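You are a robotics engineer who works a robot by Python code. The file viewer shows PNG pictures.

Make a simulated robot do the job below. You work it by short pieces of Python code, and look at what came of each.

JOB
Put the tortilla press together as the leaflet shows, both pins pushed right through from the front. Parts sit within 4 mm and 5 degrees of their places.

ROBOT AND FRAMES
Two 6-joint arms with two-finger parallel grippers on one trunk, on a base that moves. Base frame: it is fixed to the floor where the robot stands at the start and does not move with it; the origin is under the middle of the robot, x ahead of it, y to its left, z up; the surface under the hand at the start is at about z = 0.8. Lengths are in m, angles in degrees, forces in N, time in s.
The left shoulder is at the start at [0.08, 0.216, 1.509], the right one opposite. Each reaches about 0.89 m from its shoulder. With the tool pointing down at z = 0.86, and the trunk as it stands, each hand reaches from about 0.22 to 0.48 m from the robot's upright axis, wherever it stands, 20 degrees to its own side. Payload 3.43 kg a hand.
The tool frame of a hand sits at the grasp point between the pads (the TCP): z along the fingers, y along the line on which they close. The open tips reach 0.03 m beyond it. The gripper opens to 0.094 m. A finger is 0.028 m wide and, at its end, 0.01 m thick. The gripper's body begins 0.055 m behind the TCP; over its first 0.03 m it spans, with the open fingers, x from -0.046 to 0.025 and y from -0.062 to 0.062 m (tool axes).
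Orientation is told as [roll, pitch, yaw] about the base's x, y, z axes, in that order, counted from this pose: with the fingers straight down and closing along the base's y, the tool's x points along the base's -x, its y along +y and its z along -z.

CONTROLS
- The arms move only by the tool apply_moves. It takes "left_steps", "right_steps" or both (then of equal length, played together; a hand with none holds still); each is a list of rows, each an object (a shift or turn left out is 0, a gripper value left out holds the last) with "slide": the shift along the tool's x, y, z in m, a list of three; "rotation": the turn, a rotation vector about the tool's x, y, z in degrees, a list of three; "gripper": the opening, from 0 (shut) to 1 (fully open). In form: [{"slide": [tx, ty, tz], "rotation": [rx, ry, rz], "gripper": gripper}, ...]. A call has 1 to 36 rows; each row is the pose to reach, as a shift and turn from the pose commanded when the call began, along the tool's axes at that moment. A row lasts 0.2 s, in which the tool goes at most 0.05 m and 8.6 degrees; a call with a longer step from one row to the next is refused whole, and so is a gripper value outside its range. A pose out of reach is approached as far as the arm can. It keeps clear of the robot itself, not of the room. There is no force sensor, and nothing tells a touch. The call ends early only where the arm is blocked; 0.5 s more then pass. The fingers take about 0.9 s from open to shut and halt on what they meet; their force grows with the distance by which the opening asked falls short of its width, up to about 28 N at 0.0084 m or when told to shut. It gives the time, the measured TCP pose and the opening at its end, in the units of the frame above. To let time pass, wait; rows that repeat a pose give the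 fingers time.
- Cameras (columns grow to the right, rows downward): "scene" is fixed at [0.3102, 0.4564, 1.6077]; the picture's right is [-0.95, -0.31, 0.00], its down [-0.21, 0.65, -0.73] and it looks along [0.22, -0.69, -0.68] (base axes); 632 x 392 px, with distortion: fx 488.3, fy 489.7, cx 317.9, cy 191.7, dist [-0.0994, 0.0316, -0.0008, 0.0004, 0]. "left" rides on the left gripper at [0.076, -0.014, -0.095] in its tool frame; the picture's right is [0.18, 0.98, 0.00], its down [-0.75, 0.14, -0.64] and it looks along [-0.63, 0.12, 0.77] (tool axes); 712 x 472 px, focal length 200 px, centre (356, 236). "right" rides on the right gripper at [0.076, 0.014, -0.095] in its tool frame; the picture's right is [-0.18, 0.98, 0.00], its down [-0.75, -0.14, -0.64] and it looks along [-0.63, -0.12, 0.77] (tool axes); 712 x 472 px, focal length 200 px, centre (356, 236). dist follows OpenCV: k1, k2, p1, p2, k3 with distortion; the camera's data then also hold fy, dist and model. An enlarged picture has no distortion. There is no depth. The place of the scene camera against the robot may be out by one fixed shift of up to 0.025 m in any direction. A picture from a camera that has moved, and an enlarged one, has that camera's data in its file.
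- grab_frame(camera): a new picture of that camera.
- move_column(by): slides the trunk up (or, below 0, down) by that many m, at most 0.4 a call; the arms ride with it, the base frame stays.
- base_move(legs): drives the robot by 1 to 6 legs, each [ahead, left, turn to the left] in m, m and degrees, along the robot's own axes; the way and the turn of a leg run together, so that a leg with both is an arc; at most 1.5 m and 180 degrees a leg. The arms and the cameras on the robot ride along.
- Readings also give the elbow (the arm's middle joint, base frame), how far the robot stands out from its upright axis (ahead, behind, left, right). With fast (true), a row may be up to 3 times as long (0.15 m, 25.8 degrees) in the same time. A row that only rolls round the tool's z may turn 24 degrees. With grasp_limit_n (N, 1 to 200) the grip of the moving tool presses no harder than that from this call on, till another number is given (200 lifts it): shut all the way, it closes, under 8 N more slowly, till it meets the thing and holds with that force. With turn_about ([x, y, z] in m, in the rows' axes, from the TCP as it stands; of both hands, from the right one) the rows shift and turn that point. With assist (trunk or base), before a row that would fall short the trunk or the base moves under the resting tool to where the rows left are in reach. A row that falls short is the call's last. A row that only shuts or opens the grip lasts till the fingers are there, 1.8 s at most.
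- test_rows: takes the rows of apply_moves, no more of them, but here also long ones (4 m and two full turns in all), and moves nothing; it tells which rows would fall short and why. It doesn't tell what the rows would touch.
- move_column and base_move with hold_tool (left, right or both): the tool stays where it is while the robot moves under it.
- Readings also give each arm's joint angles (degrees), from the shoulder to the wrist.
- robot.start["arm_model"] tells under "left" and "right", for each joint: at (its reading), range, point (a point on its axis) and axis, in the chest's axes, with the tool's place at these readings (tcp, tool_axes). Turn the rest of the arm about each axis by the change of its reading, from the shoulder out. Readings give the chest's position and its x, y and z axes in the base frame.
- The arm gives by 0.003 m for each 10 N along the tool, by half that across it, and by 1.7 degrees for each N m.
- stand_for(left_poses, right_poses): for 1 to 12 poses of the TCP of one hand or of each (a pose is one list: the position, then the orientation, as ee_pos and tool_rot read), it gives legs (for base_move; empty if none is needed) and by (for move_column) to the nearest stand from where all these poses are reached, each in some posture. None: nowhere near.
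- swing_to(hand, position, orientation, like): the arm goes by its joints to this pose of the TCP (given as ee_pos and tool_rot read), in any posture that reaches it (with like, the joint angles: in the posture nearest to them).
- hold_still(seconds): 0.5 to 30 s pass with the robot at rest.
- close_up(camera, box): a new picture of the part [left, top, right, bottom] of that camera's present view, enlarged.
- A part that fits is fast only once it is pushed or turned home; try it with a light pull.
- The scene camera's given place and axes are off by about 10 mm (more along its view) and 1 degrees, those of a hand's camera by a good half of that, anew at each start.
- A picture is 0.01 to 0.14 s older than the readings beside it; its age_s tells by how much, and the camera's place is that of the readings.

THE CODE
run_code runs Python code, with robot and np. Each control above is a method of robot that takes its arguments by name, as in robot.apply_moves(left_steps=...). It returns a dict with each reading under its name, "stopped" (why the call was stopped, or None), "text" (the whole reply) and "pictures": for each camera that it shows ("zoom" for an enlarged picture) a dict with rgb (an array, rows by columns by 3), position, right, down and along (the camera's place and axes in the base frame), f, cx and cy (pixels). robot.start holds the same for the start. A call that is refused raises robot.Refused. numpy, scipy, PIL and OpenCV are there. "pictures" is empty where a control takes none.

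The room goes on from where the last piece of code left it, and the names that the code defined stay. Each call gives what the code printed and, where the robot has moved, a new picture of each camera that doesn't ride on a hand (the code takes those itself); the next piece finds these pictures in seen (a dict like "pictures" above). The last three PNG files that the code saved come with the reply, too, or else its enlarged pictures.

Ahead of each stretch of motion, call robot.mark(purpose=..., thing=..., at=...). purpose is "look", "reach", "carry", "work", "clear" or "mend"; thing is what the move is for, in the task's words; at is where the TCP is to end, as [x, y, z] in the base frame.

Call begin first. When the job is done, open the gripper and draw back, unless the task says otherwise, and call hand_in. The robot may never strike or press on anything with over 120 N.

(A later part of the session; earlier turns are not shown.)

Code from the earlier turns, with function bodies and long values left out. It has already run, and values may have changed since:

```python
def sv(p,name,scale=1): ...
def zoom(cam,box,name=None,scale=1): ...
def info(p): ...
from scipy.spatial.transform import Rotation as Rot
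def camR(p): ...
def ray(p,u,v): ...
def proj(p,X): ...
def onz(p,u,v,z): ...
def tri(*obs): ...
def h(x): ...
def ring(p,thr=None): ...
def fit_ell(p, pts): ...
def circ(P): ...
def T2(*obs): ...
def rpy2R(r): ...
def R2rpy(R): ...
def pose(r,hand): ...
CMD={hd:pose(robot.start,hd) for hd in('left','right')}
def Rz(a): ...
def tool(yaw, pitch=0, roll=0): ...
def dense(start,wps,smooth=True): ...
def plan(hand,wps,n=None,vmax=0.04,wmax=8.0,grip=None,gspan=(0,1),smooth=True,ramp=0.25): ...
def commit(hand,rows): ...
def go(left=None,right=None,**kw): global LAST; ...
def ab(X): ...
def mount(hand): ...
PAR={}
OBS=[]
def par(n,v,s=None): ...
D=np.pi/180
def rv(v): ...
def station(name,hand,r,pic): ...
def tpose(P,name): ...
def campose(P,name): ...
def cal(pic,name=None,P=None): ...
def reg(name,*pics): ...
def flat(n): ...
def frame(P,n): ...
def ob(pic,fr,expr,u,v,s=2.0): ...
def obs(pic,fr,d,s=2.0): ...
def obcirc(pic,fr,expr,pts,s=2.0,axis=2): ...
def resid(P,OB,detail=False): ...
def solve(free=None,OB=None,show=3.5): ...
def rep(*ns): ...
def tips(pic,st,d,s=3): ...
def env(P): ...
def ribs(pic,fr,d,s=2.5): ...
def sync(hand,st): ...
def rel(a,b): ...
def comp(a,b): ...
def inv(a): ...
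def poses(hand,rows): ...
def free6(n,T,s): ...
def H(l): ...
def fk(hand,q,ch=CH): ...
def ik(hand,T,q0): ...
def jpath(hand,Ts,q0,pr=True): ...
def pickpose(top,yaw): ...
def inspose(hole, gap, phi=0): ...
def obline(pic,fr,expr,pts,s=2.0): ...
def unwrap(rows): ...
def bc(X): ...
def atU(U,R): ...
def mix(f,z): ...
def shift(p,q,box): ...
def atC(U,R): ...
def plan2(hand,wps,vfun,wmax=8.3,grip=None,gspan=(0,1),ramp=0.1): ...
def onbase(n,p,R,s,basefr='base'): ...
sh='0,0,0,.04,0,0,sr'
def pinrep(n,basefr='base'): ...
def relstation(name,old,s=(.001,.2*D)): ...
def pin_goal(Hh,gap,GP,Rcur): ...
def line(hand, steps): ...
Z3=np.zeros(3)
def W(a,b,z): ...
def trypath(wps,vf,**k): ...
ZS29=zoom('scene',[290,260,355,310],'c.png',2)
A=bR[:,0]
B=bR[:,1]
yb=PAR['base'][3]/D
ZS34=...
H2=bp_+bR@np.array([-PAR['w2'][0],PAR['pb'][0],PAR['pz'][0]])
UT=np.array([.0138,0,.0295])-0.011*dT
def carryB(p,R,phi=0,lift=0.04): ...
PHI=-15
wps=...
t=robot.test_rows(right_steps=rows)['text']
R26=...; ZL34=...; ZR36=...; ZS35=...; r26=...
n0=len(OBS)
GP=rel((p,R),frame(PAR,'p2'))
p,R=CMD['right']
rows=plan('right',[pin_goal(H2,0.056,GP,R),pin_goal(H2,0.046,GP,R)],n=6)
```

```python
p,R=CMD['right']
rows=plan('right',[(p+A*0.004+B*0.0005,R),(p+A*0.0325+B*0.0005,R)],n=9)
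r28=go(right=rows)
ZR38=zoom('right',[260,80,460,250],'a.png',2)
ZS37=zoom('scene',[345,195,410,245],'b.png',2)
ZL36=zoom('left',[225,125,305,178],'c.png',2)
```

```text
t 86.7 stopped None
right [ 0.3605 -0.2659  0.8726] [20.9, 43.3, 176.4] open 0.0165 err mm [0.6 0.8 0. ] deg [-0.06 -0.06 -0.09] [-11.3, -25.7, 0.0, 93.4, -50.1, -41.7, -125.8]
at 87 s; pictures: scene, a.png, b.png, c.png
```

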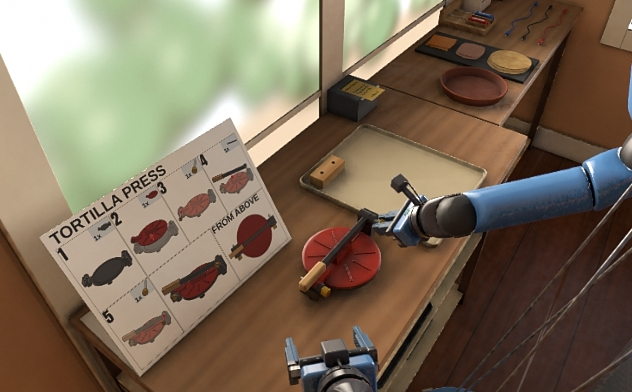

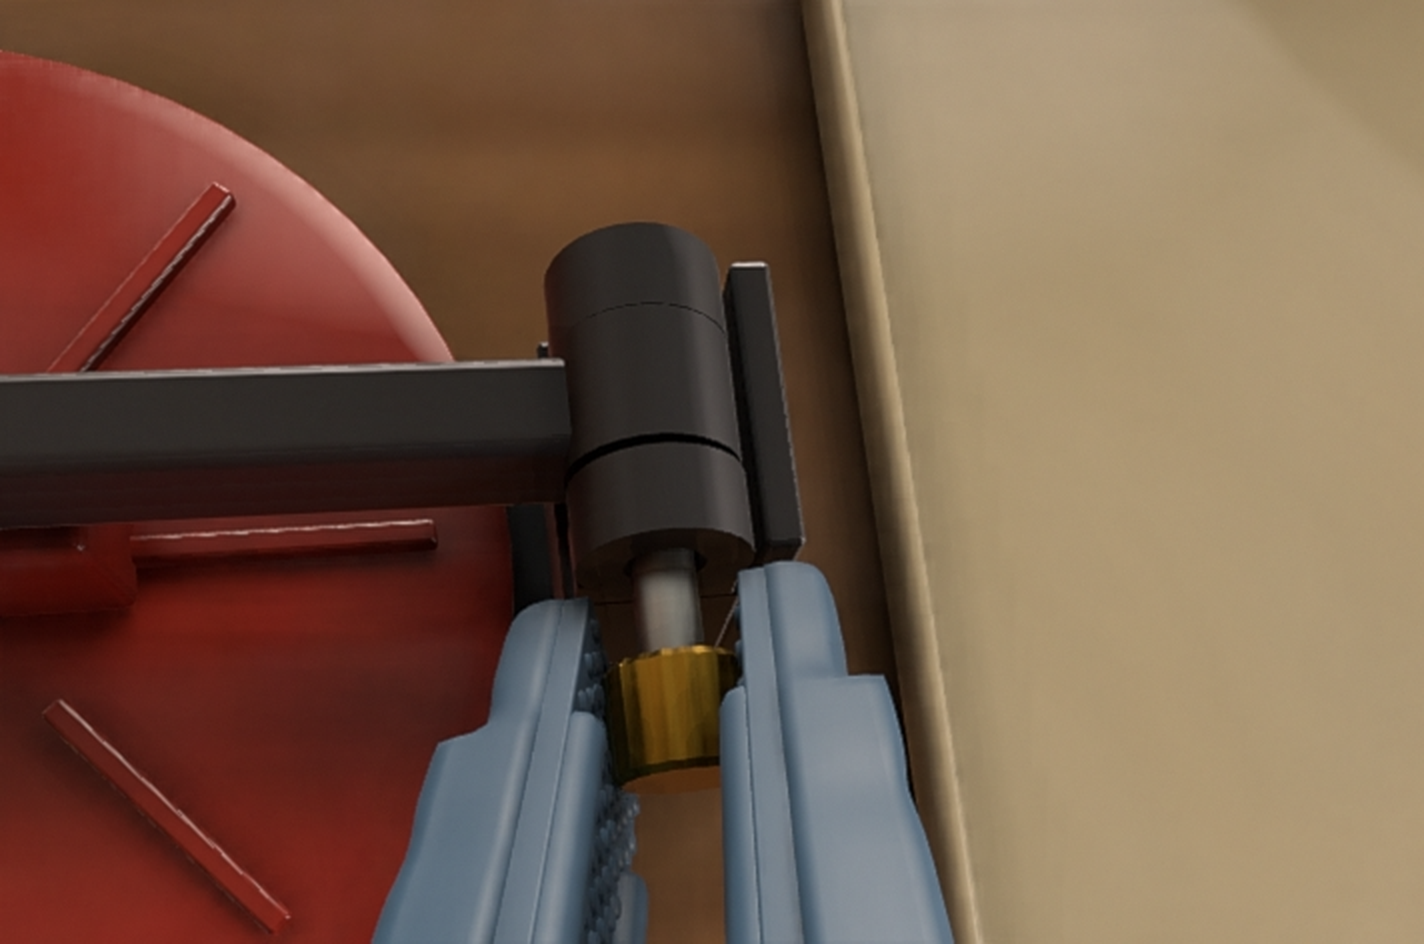

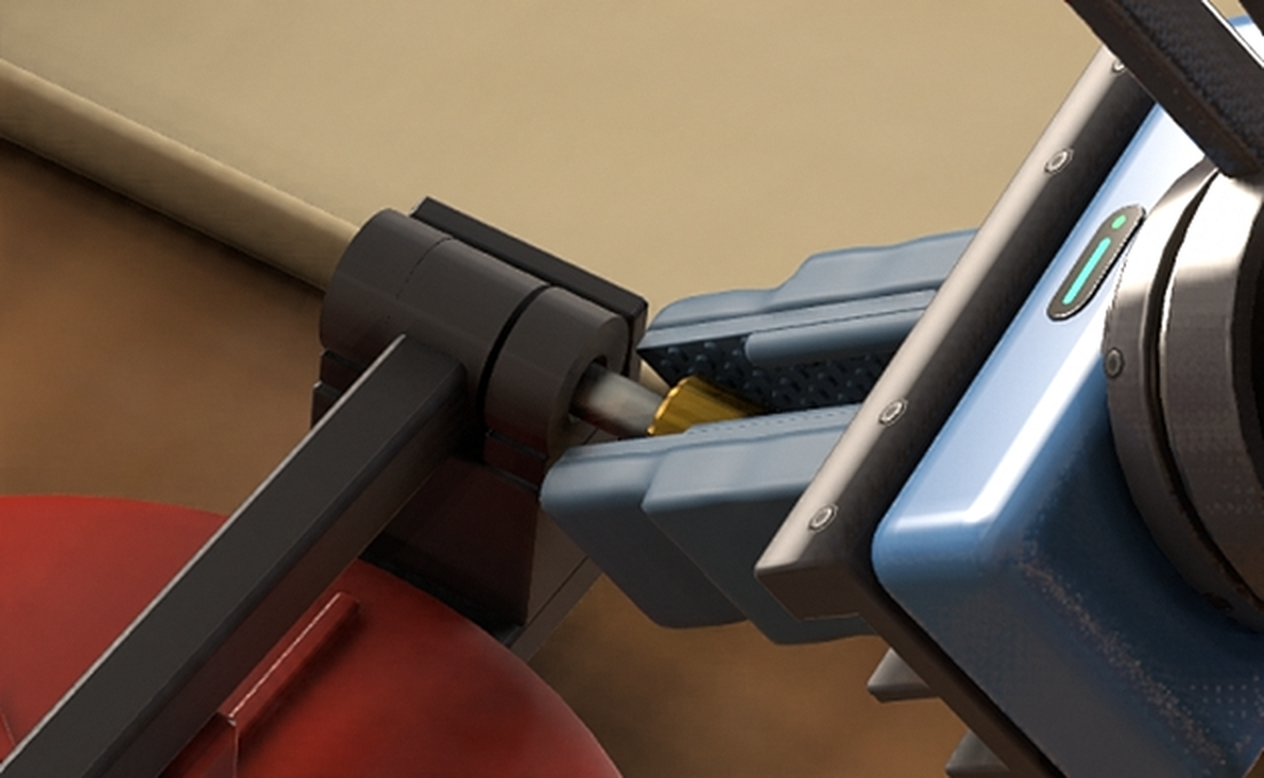

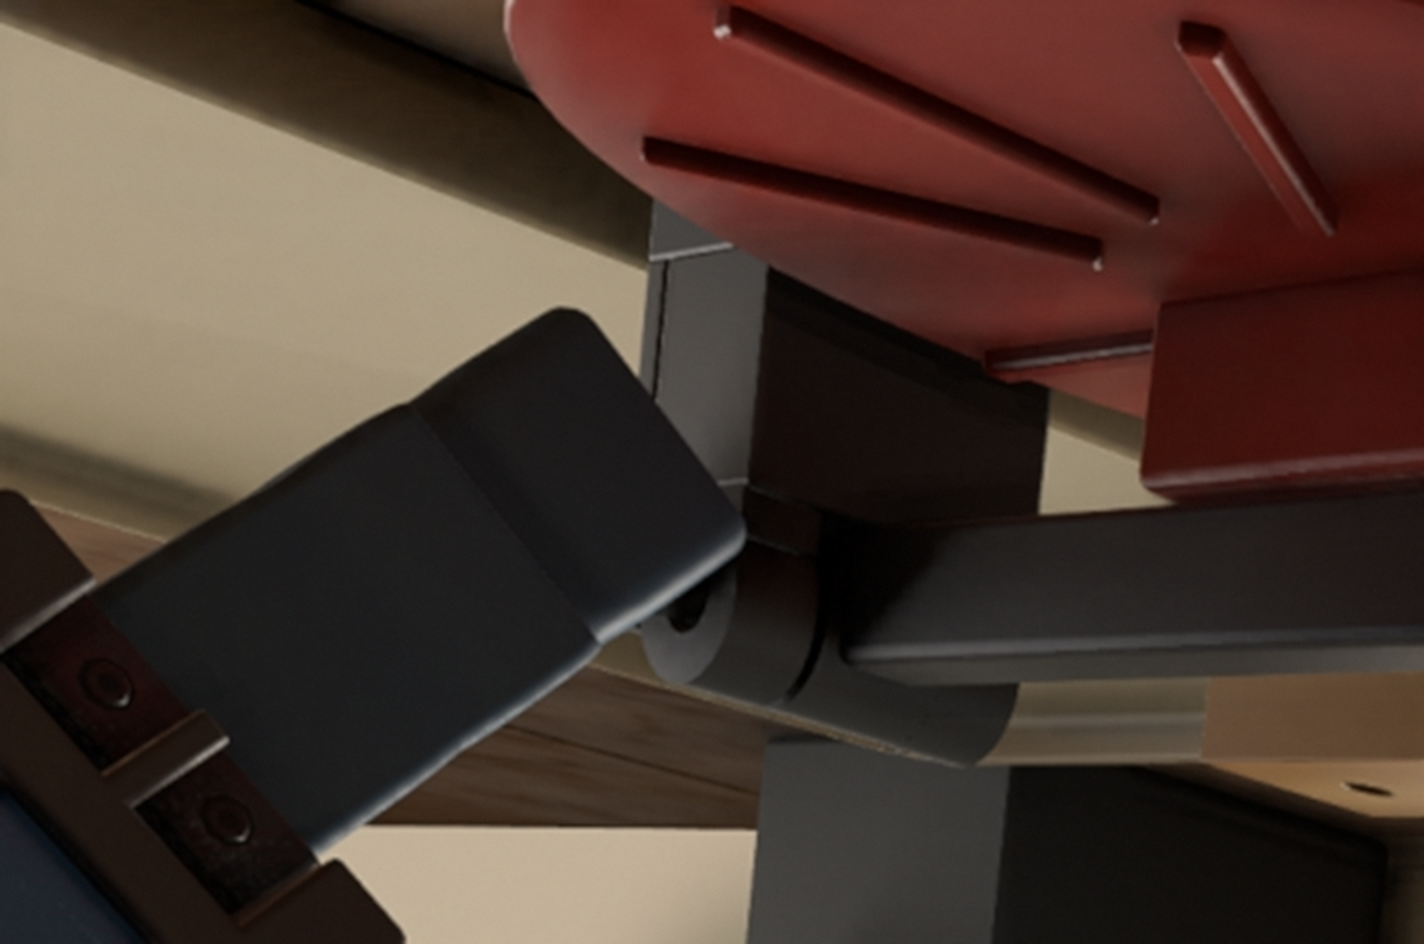

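```python
station('R28','right',r28,ZR38); reg('R28',ZR38); reg('L26',ZL36); reg('S',ZS37); n0=len(OBS)
obs(ZR38,'base',{'w2,bp,zp':(767,263),'-w2,bp,zp':(804,543)},3); ribs(ZR38,'lid5',{'o180':(434,528),'o135':(282,922),'i135':(51,707),'o-135':(225,191)},4)
obcirc(ZR38,'base','w2,pb,pz,rl_',H([(549,268),(590,234),(645,222),(700,240)]),axis=0)
obs(ZS37,'R28',{'sx,-y2,sz':(823,517),'sx,-y1,sz':(893,411),'sx,y1,sz':(1059,160)}); tips(ZS37,'R28',{'++':(636,348)})
solve(['st_R28'],OBS[n0:],show=2)
Tq=tpose(PAR,'R28'); cor=bc(Tq[0]+Tq[1]@[.0138,0,.0295]); und=bc(comp(Tq,GP)[0]); print('corner',cor*1e3,'underside',und*1e3)
back=cor[0]-(-PAR['w2'][0]-0.0138); print('back',back)
p,R=CMD['right']
if 0.008<back<0.014:
    robot.mark(purpose='work',thing='second pin',at=(p-A*back).round(4).tolist())
    steps=[(Z3,0.26),(-A*0.004,None),(-A*0.014,None),(-A*0.025,None),(-A*0.030,None),(-A*0.030,0.0)]+[(-A*s,None) for s in(0.028,0.0245,0.021,0.0175,back+0.0033,back+0.0013,back)]
    r29=go(right=line('right',steps))
    ZR39=zoom('right',[260,60,460,230],'a.png',2)
    ZS38=zoom('scene',[345,195,410,245],'b.png',2)
    ZL37=zoom('left',[225,125,305,178],'c.png',2)
```

```text
rms px(2x) 1.414230516008196
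corner [-20.9951 -99.5909  37.6085] underside [-31.978  -99.4866  37.8231]
back 0.010973626020540972
t 90.8 stopped None
right [ 0.349  -0.2612  0.8719] [21.0, 43.5, 176.4] open 0.0001 err mm [-0.5  2.  -0.7] deg [-0.15 -0.26 -0.16] [-14.0, -27.1, 0.0, 94.2, -51.3, -43.2, -122.7]
at 91 s; pictures: scene, a.png, b.png, c.png
```

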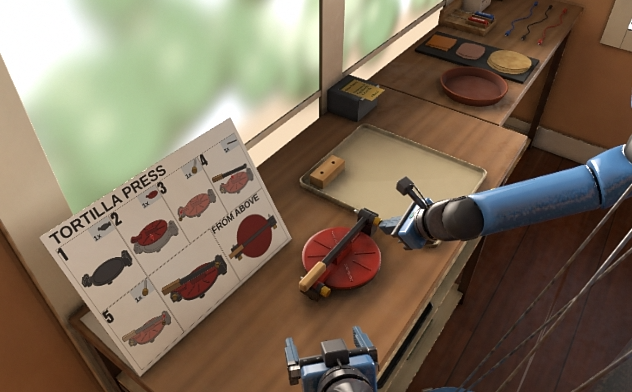

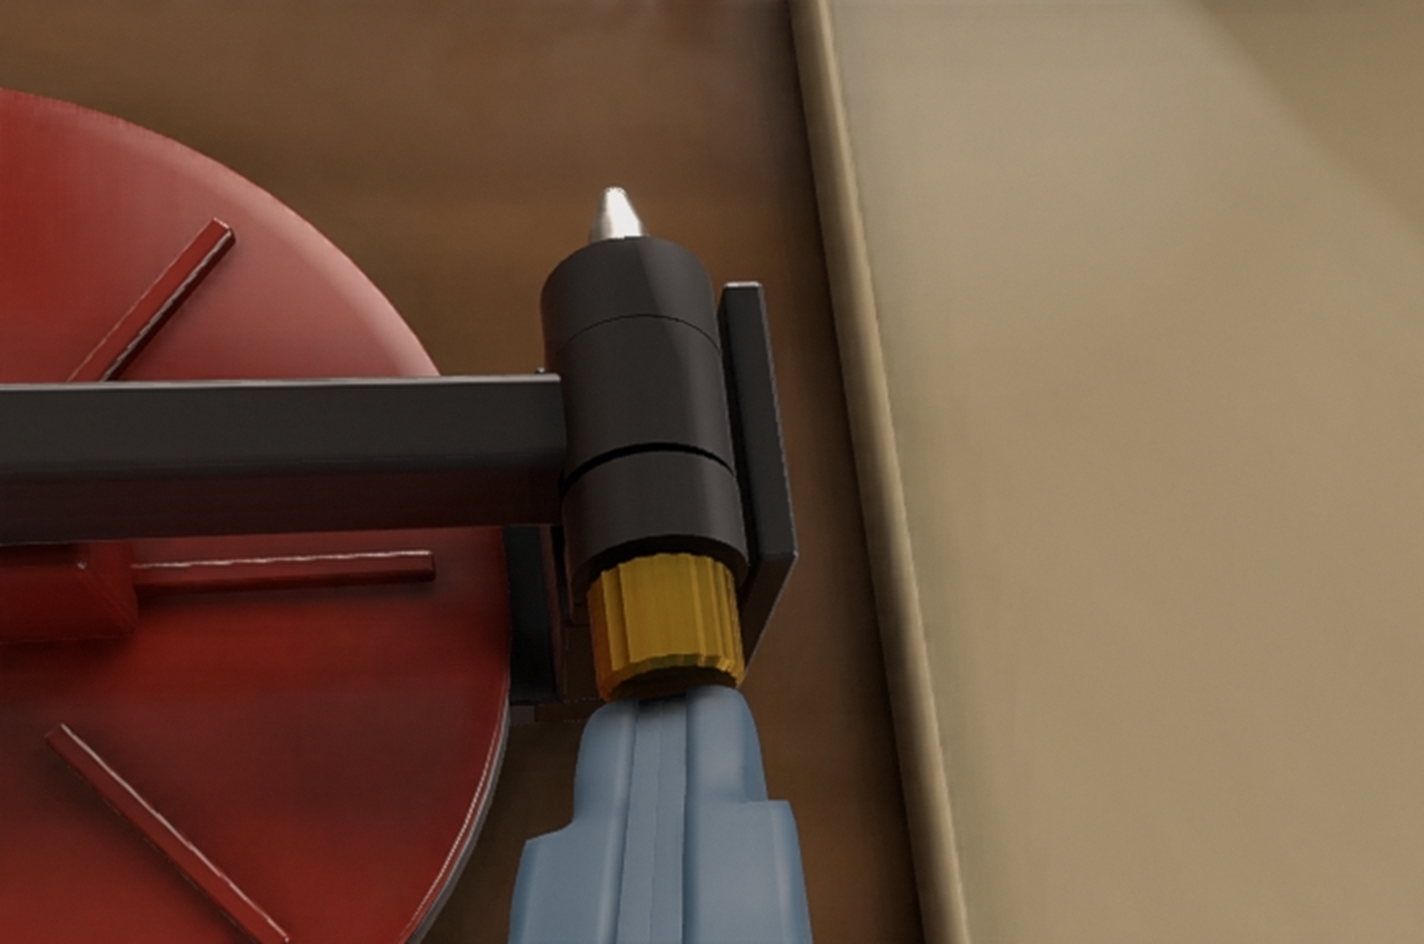

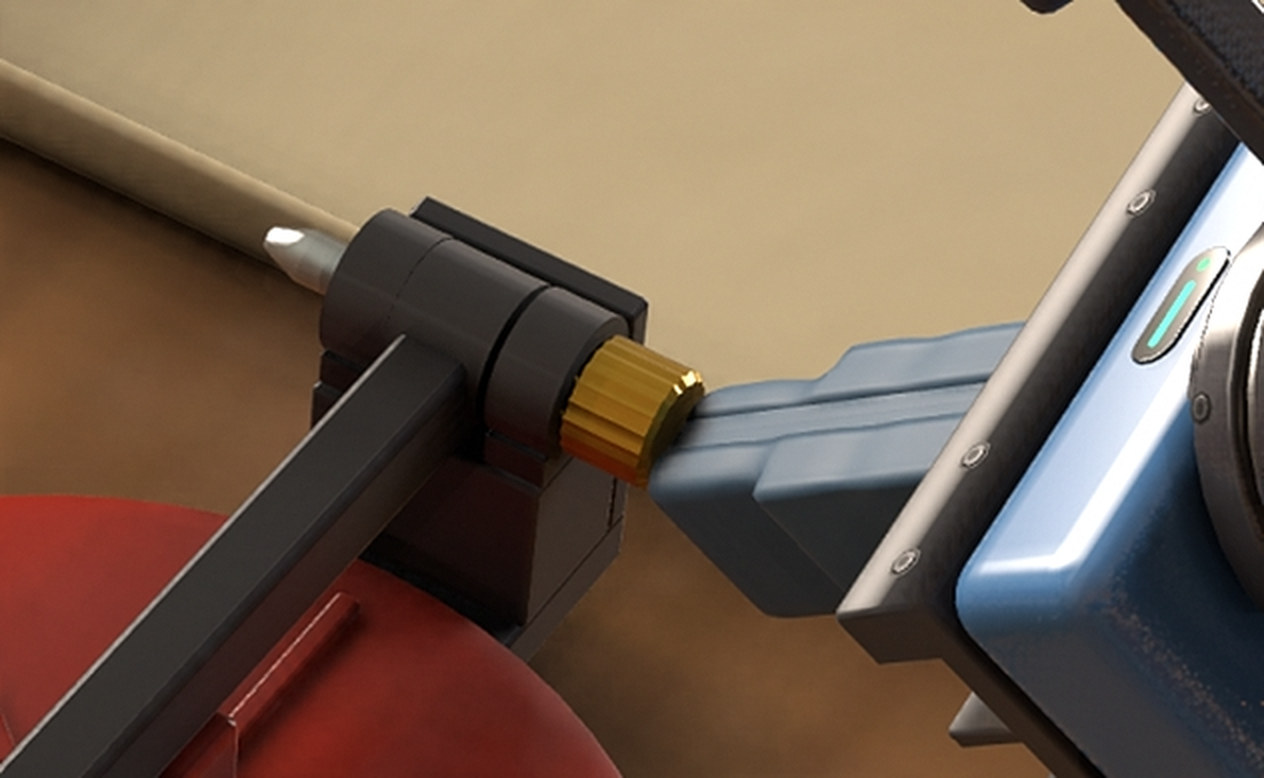

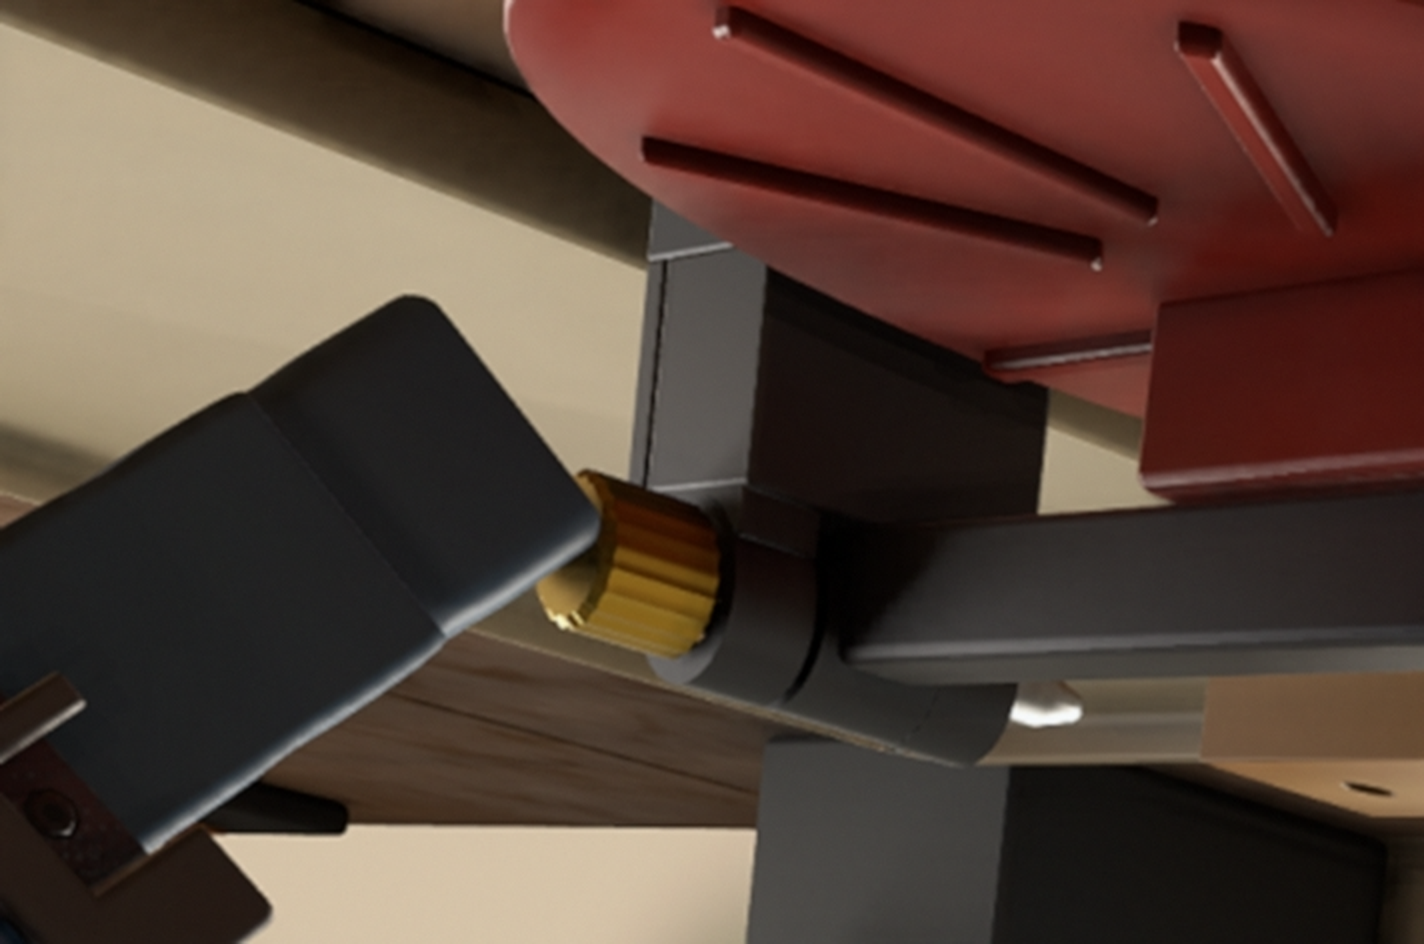

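```python
reg('S',ZS38); reg('L26',ZL37); n0=len(OBS)
onbase('p2b',[-.019,-.1,.0378],np.eye(3),[.005,.0005,.0005,1e-5,1*D,1*D])
obcirc(ZS38,'p2b','0,0,0,hr',H([(560,435),(568,398),(590,360),(614,336)]),3,axis=0)
obcirc(ZL37,'p2b','0,0,0,hr',H([(712,520),(719,570),(705,630),(680,655)]),3,axis=0)
obs(ZS38,'p2b',{'sl,0,0':(267,241)},3); obs(ZL37,'p2b',{'sl,0,0':(1077,709)},4)
solve(['p2b'],OBS[n0:],show=2); pinrep('p2b'); print('face',-PAR['w2'],'leaflet: underside',-(495-411)/4.345,'tip',(411-267)/4.345)
```

```text
rms px(2x) 0.9510055747795846
underside [-19.2532 -99.7426  37.1821] tip [ 33.5215 -99.3449  37.3588] dir deg (b,z) [0.4317 0.1918]
face [-0.0182] leaflet: underside -19.33256616800921 tip 33.1415420023015
at 91 s; pictures: none, as the robot has not moved
```

```python
p,R=CMD['right']
end=p-A*0.045+B*0.01+[0,0,0.10]
rows=plan2('right',[(p-A*0.018+[0,0,0.008],R),(end,R)],lambda a,b:min(0.03,0.009+0.5*a,0.01+0.5*b),grip=1.0,gspan=(0.35,1.0),ramp=0.15)
t=robot.test_rows(right_steps=rows)['text']; print(len(rows),t)
if t.startswith('every'):
    robot.mark(purpose='clear',thing='second pin',at=end.round(4).tolist())
    r30=go(right=rows)
    ZS39=zoom('scene',[290,195,395,305],'a.png',2)
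    ZL38=zoom('left',[235,100,385,199],'b.png',2)
    R30=robot.grab_frame(camera='right')['pictures']['right']; sv(R30,'c.png',2)
```

```text
7 every row is in reach
t 92.6 stopped None
right [ 0.3087 -0.2384  0.9731] [20.6, 43.4, 176.2] open 0.0939 err mm [-1.3  1.   0.5] deg [ 0.15 -0.17 -0.08] [-29.3, -37.5, 0.0, 118.5, -46.2, -63.2, -123.7]
at 93 s; pictures: scene, a.png, b.png, c.png
```

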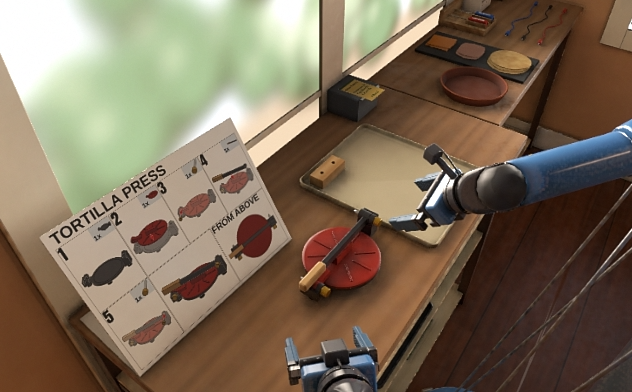

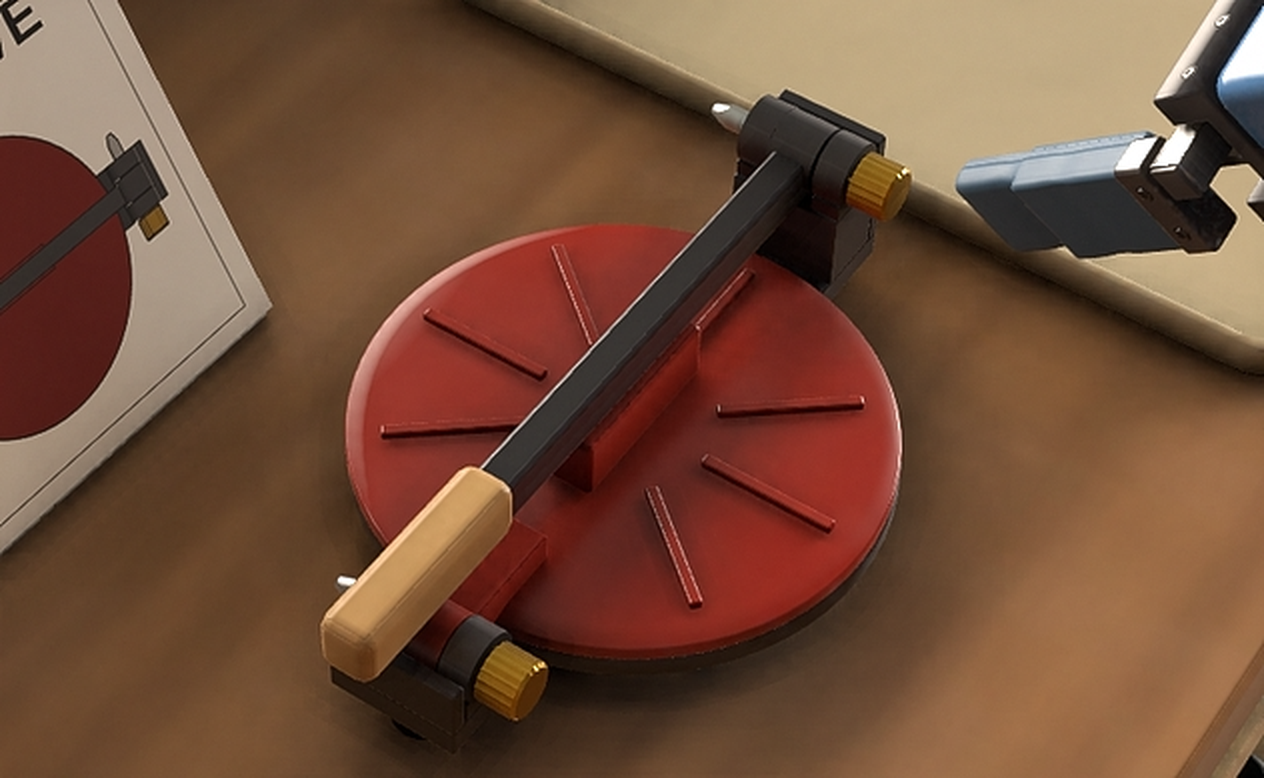

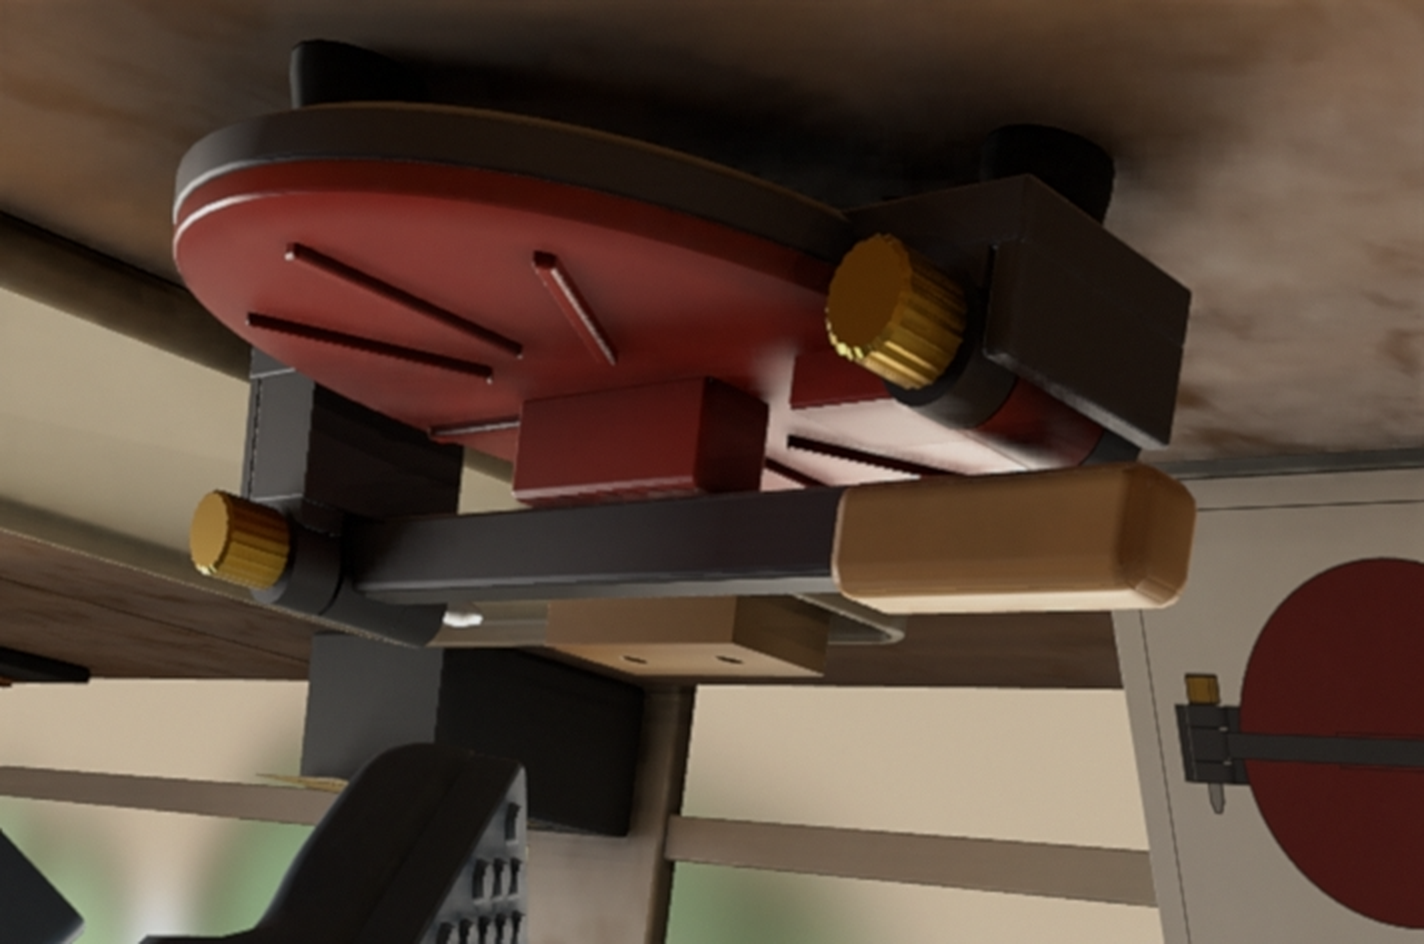

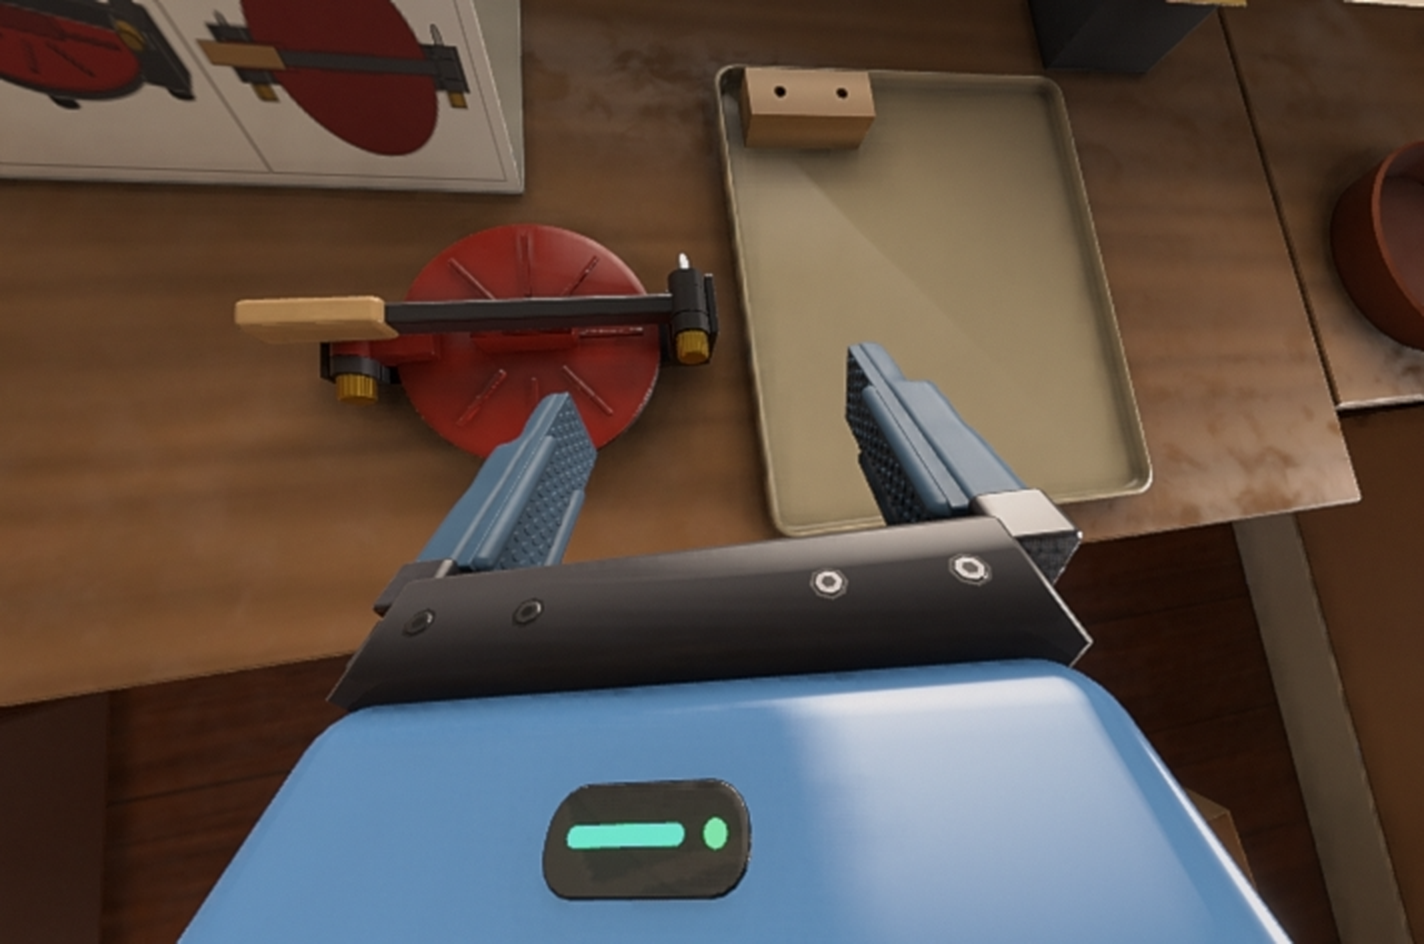

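```python
reg('S',ZS39); reg('L26',ZL38); n0=len(OBS)
onbase('lev3',[0,-.1,.0378],Rz(90),[.003]*3+[1*D,1*D,2*D])
obline(ZS39,'lev3','0,-bw,bh,.16,-bw,bh',H([(776,153),(630,310),(483,467)]))
obline(ZL38,'lev3','0,bw,bb,.16,bw,bb',H([(400,518),(620,502),(835,488)]),3)
obline(ZR39,'lev3','0,-bw,bh,.16,-bw,bh',H([(555,376),(280,381),(5,386)])); station('R29','right',r29,ZR39); reg('R29',ZR39)
obs(ZR39,'base',{'w2,bp,zp':(763,283),'-w2,bp,zp':(798,555)},3); ribs(ZR39,'lid5',{'o180':(432,559),'i135':(53,731),'o-135':(226,227)},4)
obcirc(ZS38,'lev3','0,lw,0,lr',H([(545,287),(510,322),(485,365),(478,392)]),3,axis=1)
solve(['lev3','st_R29'],OBS[n0:],show=2.5)
q=rel(frame(PAR,'base'),frame(PAR,'lev3')); print('lever eye',q[0]*1e3,'turn',Rot.from_matrix(q[1]@Rz(-90)).as_rotvec(degrees=True),'handle end',(q[0]+q[1][:,0]*.235)*1e3)
print('lid',PAR['lid5'][:3]*1e3,PAR['lid5'][3:]/D)
ZS40=zoom('scene',[345,195,410,245]); ZS41=zoom('scene',[290,260,355,310])
print('pin 2 tip shift px',shift(ZS38,ZS40,(250,215,340,300)),'pin 1 head shift px',shift(ZS29,ZS41,(620,430,770,590)),'base shift',shift(ZS34,ZS39,(600,560,900,700)))
```

```text
rms px(2x) 1.419021324543644
lever eye [ -0.0092 -99.1363  37.8828] turn [ 0.012  -0.1056 -0.3739] handle end [  1.5244 135.8587  37.9333]
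lid [0.2425 0.1415 7.0432] [ 0.0253 -0.0064  0.2009]
pin 2 tip shift px (array([-0.51,  1.25]), 0.996) pin 1 head shift px (array([0.02, 0.12]), 0.997) base shift (array([0.01, 0.01]), 0.996)
at 93 s; pictures: 225_zoom.png, 226_zoom.png
```

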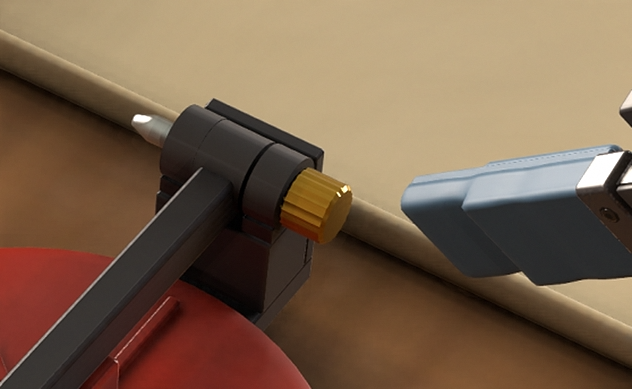

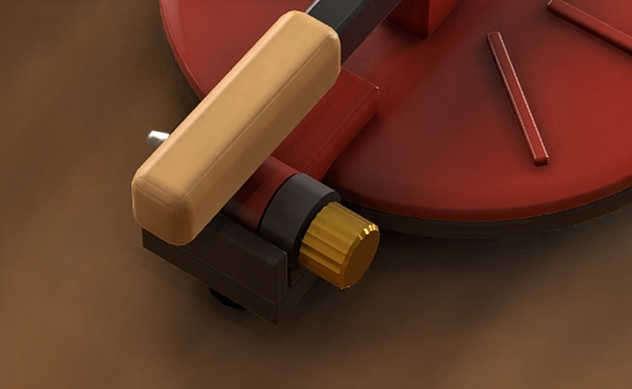

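Request:
hand_in()

```text
Handed in.
```

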